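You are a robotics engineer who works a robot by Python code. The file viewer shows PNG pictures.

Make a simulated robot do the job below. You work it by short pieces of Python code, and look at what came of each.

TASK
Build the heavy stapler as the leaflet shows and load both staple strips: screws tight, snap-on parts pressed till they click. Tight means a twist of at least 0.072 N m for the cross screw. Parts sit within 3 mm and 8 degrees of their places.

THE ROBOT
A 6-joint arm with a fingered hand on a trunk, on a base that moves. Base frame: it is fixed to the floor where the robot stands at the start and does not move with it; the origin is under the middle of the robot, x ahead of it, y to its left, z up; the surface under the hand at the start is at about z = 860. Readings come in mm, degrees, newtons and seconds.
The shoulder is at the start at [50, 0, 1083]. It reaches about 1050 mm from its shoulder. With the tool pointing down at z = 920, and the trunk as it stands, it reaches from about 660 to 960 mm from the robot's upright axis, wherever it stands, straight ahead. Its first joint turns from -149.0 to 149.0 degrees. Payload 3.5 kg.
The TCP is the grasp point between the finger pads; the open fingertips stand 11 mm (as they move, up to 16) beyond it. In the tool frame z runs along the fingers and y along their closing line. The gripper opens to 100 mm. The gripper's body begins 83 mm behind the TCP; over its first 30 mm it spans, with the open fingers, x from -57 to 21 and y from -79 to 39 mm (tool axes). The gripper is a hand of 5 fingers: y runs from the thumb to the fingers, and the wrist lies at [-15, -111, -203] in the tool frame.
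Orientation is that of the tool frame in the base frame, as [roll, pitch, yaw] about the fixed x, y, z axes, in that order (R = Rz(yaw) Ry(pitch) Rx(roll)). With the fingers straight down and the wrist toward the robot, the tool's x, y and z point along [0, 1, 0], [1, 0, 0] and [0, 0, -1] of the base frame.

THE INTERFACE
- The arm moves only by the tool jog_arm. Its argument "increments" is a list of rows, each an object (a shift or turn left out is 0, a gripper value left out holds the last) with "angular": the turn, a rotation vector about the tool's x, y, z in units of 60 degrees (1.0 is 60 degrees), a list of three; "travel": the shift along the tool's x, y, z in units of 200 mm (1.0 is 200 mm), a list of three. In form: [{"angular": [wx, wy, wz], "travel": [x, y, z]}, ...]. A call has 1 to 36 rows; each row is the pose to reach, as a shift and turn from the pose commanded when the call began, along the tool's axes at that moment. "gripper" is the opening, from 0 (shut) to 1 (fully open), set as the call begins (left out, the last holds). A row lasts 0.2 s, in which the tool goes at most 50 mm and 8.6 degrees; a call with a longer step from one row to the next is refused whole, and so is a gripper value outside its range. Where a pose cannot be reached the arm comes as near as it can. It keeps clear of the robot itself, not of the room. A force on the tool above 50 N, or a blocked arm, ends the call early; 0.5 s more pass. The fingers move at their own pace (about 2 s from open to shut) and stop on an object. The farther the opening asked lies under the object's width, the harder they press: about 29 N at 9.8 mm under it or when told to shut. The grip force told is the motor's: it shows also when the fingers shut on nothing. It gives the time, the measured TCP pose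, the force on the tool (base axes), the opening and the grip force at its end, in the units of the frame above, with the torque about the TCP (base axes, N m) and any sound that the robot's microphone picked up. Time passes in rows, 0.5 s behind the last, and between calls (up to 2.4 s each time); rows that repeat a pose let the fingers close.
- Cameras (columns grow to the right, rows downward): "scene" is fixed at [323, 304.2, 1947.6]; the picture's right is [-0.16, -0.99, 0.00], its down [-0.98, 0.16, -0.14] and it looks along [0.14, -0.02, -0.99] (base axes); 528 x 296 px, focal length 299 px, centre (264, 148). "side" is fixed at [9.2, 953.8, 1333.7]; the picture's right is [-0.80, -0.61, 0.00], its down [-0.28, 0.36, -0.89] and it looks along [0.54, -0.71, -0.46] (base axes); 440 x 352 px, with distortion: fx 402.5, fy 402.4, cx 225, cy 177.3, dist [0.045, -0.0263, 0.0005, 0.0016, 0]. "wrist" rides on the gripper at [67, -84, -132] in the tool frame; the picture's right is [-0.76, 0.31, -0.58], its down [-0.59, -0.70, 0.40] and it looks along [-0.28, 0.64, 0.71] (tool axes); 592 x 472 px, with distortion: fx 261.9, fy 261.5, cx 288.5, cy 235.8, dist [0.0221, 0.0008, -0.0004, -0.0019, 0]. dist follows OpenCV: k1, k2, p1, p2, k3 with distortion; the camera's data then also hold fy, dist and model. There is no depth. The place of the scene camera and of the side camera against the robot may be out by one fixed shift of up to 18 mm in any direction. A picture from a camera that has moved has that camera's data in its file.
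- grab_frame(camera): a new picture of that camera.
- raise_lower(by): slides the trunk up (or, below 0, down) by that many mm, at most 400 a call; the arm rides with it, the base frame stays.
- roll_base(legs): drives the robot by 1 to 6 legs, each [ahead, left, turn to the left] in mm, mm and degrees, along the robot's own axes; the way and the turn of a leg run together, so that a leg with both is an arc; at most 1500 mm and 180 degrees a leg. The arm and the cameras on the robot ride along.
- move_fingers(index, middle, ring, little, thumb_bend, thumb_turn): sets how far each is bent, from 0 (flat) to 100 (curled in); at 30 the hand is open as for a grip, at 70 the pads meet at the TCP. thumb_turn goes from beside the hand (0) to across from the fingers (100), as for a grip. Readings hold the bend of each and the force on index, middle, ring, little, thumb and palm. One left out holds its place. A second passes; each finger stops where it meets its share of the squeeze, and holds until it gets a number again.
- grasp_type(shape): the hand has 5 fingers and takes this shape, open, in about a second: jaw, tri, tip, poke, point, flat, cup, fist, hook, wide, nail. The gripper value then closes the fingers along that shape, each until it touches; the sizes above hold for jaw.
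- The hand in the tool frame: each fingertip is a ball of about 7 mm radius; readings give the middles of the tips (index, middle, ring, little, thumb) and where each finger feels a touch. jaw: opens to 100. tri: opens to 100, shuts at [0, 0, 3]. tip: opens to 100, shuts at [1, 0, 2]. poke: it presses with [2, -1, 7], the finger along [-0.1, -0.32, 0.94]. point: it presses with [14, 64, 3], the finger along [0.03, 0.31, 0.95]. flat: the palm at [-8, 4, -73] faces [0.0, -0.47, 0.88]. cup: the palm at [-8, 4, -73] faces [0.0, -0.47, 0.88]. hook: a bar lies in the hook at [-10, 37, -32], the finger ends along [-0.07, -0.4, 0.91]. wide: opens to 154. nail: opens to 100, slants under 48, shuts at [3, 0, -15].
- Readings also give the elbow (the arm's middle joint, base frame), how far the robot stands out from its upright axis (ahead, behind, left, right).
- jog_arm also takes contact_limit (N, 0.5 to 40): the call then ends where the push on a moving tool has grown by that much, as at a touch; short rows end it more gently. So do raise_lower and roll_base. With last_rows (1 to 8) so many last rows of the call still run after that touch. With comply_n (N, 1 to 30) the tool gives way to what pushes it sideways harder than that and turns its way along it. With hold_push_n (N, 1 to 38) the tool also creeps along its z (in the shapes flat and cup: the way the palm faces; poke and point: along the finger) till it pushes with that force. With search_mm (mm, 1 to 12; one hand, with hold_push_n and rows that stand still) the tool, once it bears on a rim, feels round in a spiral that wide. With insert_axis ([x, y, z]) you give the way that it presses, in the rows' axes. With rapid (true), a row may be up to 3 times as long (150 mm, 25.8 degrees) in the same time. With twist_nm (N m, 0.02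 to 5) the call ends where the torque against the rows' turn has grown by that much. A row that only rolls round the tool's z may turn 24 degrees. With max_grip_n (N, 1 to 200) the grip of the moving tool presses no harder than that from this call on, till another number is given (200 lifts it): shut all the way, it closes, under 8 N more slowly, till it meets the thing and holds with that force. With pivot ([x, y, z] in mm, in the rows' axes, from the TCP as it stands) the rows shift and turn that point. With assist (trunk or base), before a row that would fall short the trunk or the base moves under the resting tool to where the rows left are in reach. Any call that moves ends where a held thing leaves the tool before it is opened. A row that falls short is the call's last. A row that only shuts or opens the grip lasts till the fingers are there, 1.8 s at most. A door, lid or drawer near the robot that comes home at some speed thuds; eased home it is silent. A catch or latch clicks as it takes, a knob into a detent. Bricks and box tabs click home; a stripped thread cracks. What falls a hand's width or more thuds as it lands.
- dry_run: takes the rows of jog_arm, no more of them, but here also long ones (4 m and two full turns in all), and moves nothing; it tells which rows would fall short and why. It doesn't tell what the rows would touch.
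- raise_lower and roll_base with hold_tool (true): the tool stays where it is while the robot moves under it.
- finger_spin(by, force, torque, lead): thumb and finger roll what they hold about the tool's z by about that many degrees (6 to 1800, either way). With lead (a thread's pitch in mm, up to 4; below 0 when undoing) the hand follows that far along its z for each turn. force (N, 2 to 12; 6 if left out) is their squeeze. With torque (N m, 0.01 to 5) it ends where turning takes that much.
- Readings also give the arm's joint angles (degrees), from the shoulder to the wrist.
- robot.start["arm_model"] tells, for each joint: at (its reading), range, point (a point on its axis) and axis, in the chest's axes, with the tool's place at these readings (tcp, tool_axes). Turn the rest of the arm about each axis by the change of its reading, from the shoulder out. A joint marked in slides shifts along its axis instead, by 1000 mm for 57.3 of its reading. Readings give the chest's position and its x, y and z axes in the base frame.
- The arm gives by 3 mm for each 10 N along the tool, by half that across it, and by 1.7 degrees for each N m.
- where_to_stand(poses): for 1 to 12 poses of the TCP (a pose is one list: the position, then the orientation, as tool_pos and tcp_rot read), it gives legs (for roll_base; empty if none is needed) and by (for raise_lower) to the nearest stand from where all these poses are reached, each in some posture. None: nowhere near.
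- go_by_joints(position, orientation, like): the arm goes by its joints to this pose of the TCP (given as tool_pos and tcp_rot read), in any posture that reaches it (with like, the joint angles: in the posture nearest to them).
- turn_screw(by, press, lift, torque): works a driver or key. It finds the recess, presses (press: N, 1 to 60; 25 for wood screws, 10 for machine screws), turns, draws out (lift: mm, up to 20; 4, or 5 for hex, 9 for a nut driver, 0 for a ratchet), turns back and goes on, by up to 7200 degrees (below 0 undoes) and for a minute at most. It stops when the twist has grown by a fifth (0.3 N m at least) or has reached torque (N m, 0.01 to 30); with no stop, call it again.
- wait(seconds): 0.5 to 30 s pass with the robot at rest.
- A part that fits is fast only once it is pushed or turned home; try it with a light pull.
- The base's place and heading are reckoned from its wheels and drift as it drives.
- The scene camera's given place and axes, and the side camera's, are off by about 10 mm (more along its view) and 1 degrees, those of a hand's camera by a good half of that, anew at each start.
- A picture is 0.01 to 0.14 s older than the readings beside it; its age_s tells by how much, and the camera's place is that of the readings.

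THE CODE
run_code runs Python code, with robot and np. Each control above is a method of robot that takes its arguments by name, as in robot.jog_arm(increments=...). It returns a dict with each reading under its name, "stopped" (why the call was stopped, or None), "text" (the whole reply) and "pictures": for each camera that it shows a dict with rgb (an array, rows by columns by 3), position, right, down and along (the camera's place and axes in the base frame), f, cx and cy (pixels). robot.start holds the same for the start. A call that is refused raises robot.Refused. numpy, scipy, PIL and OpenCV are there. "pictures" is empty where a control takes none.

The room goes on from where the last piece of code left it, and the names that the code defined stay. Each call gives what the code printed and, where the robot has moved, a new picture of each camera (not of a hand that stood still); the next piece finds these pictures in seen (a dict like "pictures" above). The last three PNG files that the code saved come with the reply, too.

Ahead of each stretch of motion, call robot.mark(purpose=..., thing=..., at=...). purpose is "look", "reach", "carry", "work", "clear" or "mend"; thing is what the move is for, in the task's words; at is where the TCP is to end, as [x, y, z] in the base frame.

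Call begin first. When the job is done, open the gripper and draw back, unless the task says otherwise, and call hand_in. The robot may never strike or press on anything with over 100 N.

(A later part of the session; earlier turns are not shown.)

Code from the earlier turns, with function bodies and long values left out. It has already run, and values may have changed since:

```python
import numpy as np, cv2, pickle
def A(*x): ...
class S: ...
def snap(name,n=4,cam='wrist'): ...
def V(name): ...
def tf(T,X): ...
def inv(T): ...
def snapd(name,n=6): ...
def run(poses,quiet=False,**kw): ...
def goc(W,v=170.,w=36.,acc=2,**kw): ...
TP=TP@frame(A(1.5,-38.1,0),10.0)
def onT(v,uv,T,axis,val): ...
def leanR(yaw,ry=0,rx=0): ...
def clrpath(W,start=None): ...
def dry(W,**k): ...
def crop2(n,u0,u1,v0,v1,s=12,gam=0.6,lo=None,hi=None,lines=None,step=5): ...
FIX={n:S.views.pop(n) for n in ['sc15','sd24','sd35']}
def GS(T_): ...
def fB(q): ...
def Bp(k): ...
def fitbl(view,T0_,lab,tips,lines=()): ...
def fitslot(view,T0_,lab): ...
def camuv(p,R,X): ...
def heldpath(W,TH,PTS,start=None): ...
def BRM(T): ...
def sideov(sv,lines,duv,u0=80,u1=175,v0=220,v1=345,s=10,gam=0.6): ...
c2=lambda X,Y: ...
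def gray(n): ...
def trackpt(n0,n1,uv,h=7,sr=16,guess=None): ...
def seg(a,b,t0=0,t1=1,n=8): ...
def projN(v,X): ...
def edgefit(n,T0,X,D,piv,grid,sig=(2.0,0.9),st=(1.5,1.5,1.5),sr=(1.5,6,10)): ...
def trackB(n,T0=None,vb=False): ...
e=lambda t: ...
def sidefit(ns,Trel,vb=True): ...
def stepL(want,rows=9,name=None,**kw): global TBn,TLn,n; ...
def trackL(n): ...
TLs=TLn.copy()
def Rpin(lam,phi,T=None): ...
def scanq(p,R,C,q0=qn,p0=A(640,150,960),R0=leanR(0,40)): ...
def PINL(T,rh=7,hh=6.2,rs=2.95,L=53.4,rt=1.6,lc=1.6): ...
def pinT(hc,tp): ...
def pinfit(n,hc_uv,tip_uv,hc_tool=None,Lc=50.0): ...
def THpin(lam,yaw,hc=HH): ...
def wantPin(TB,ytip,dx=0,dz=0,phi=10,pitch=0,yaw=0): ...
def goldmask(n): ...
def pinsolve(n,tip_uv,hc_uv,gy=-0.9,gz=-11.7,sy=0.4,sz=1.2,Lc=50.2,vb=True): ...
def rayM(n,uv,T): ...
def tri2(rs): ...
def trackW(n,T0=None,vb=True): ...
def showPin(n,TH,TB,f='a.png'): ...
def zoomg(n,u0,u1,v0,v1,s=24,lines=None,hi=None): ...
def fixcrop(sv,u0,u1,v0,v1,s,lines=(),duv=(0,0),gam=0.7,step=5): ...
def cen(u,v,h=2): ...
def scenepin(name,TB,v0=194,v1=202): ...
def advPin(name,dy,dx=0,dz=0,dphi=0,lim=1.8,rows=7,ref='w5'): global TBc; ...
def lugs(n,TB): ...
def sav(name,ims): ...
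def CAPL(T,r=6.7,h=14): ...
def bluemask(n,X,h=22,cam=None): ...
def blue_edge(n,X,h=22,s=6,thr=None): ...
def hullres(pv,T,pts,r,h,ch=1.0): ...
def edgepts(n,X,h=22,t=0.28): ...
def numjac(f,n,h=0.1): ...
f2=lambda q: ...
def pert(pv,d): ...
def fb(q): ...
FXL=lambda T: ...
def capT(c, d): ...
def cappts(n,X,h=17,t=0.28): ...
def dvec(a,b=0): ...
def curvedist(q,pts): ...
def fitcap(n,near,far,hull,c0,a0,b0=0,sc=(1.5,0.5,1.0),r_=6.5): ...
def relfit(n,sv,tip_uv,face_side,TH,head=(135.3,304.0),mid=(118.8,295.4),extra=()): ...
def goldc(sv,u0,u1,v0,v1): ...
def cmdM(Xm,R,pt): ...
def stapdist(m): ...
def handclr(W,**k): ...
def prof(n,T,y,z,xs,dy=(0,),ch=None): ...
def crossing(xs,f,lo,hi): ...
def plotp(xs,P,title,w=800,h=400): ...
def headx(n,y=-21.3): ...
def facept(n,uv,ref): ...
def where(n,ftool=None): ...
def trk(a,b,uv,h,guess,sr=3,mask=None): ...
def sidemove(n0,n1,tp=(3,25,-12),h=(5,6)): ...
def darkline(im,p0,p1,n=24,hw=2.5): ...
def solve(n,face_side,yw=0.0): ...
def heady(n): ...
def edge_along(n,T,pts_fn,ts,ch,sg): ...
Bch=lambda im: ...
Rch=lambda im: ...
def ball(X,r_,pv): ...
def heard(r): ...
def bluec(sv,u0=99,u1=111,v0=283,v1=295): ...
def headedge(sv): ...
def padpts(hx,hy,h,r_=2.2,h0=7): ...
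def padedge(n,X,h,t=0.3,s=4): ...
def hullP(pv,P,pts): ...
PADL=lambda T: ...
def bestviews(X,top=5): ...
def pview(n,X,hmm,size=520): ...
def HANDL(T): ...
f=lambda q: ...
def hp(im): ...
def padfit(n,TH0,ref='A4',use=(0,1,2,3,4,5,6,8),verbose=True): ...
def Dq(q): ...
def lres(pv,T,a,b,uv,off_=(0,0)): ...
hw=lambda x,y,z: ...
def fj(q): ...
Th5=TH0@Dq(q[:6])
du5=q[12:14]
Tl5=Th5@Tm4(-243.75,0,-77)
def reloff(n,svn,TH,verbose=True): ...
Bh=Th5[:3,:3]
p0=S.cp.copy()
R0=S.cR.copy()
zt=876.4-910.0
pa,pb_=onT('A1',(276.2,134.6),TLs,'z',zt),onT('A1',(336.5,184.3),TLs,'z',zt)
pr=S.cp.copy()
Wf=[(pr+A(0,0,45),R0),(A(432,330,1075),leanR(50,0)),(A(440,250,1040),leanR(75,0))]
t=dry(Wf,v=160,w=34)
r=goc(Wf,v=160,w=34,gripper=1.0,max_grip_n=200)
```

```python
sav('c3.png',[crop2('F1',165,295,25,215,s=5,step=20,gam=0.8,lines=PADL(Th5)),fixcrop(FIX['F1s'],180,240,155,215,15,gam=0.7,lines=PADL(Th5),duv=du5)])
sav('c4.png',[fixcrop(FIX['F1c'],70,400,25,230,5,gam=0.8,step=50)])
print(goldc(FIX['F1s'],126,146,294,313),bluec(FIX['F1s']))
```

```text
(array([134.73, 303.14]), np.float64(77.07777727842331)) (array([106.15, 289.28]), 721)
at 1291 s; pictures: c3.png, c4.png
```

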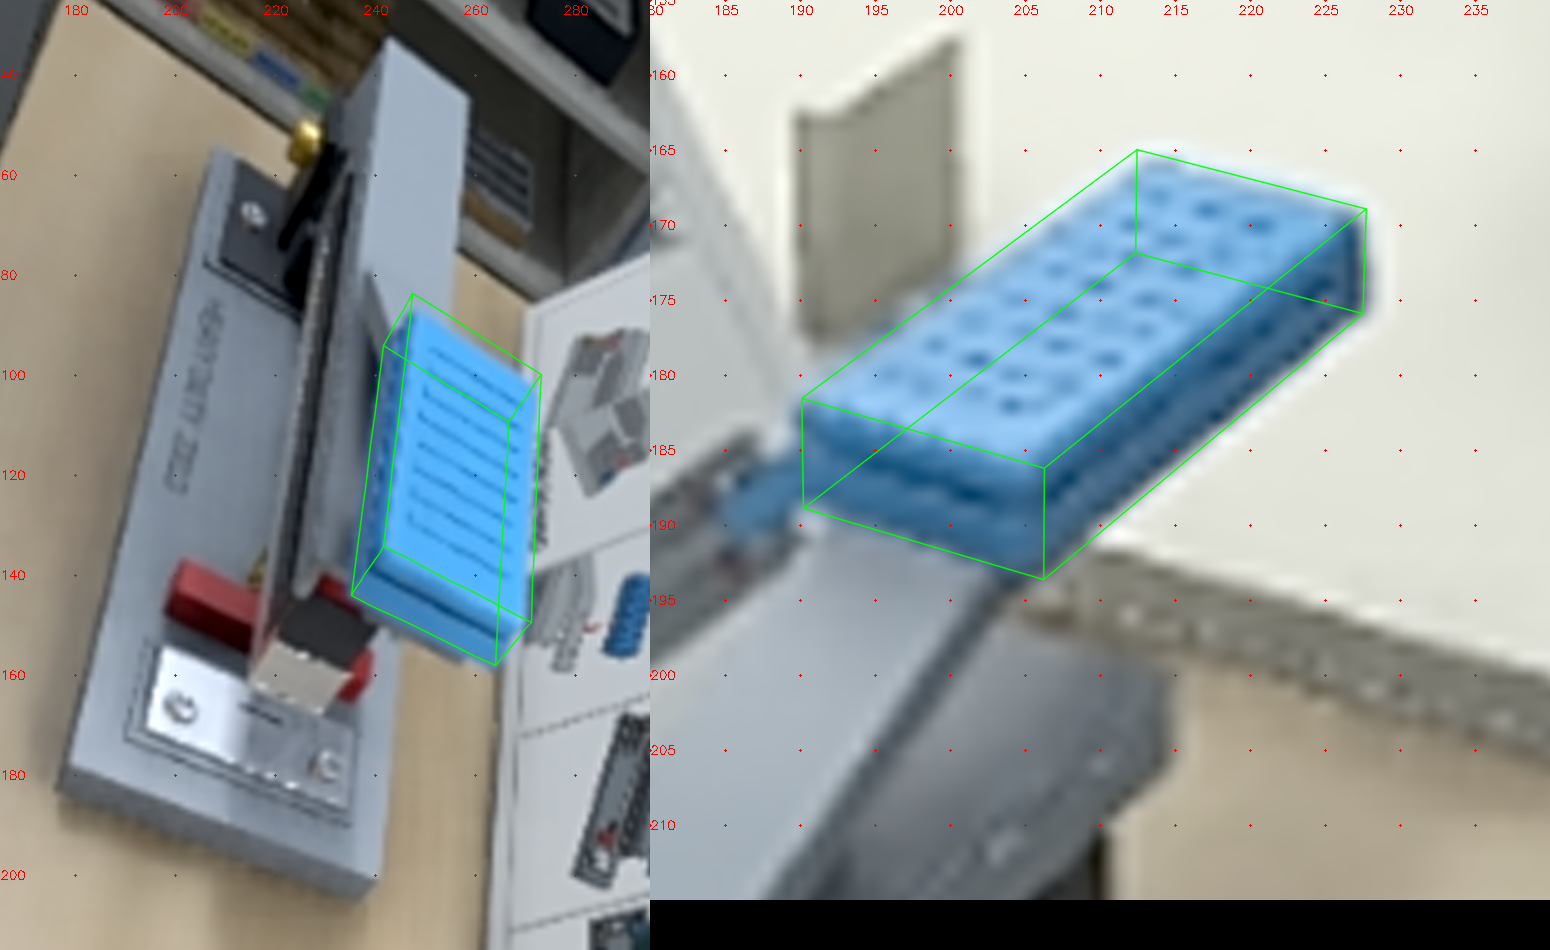

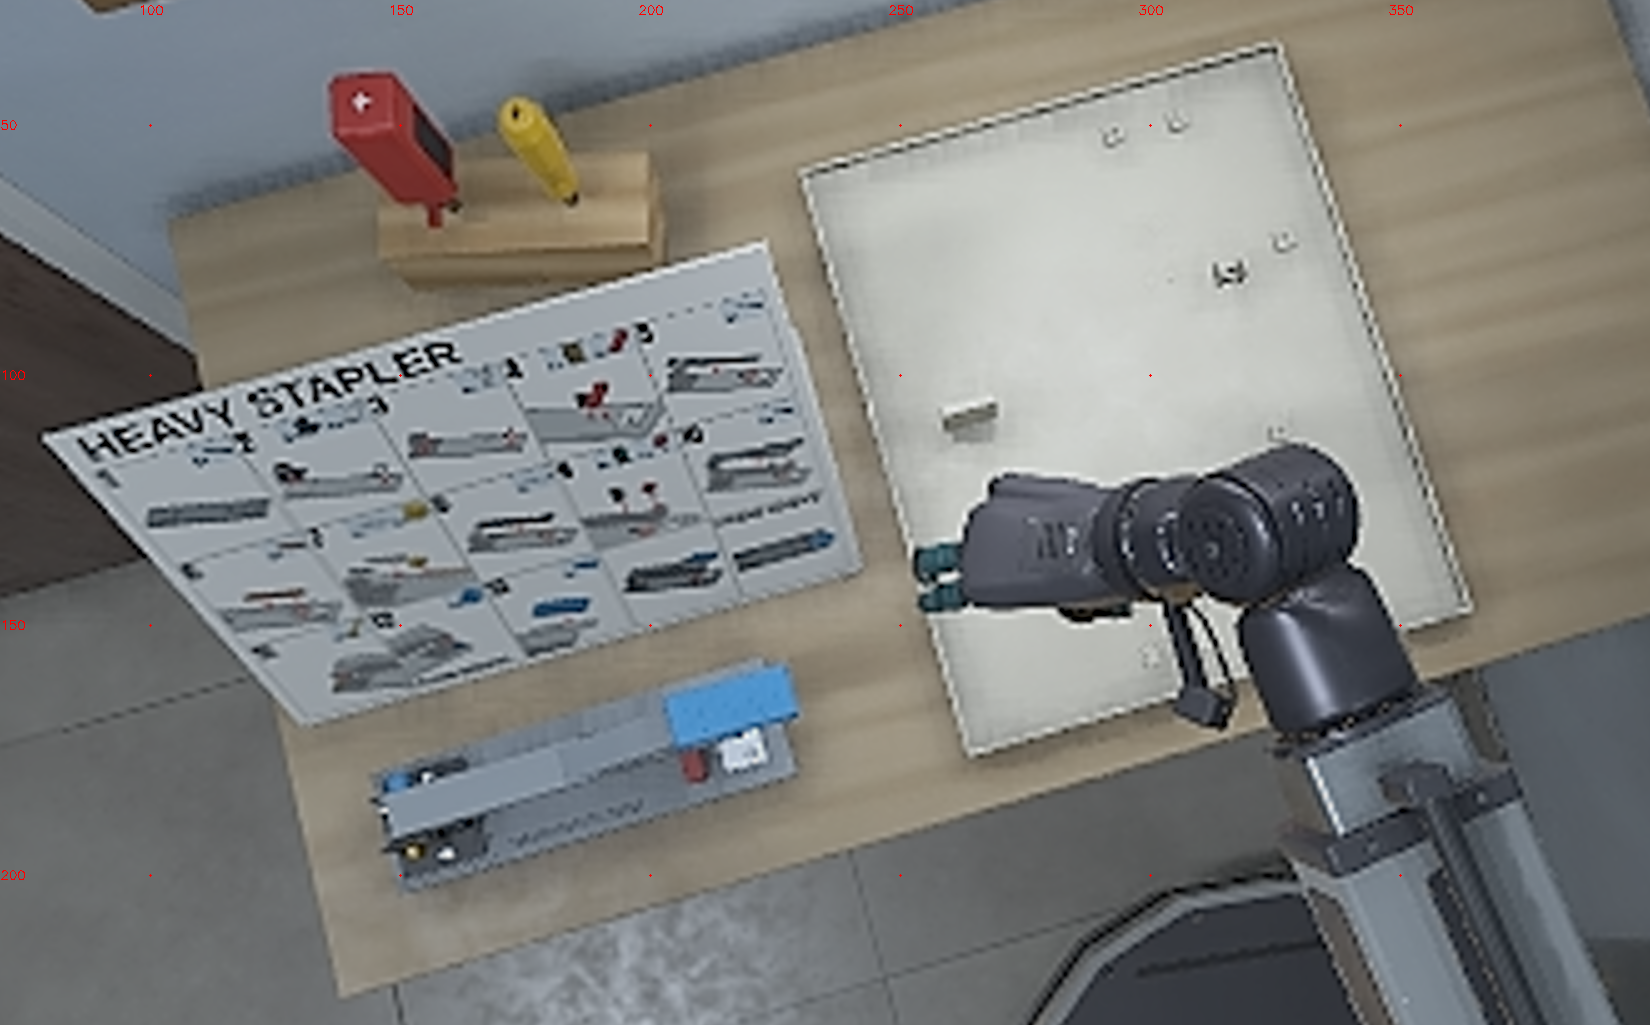

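Request:
hand_in()

```text
Handed in.
```

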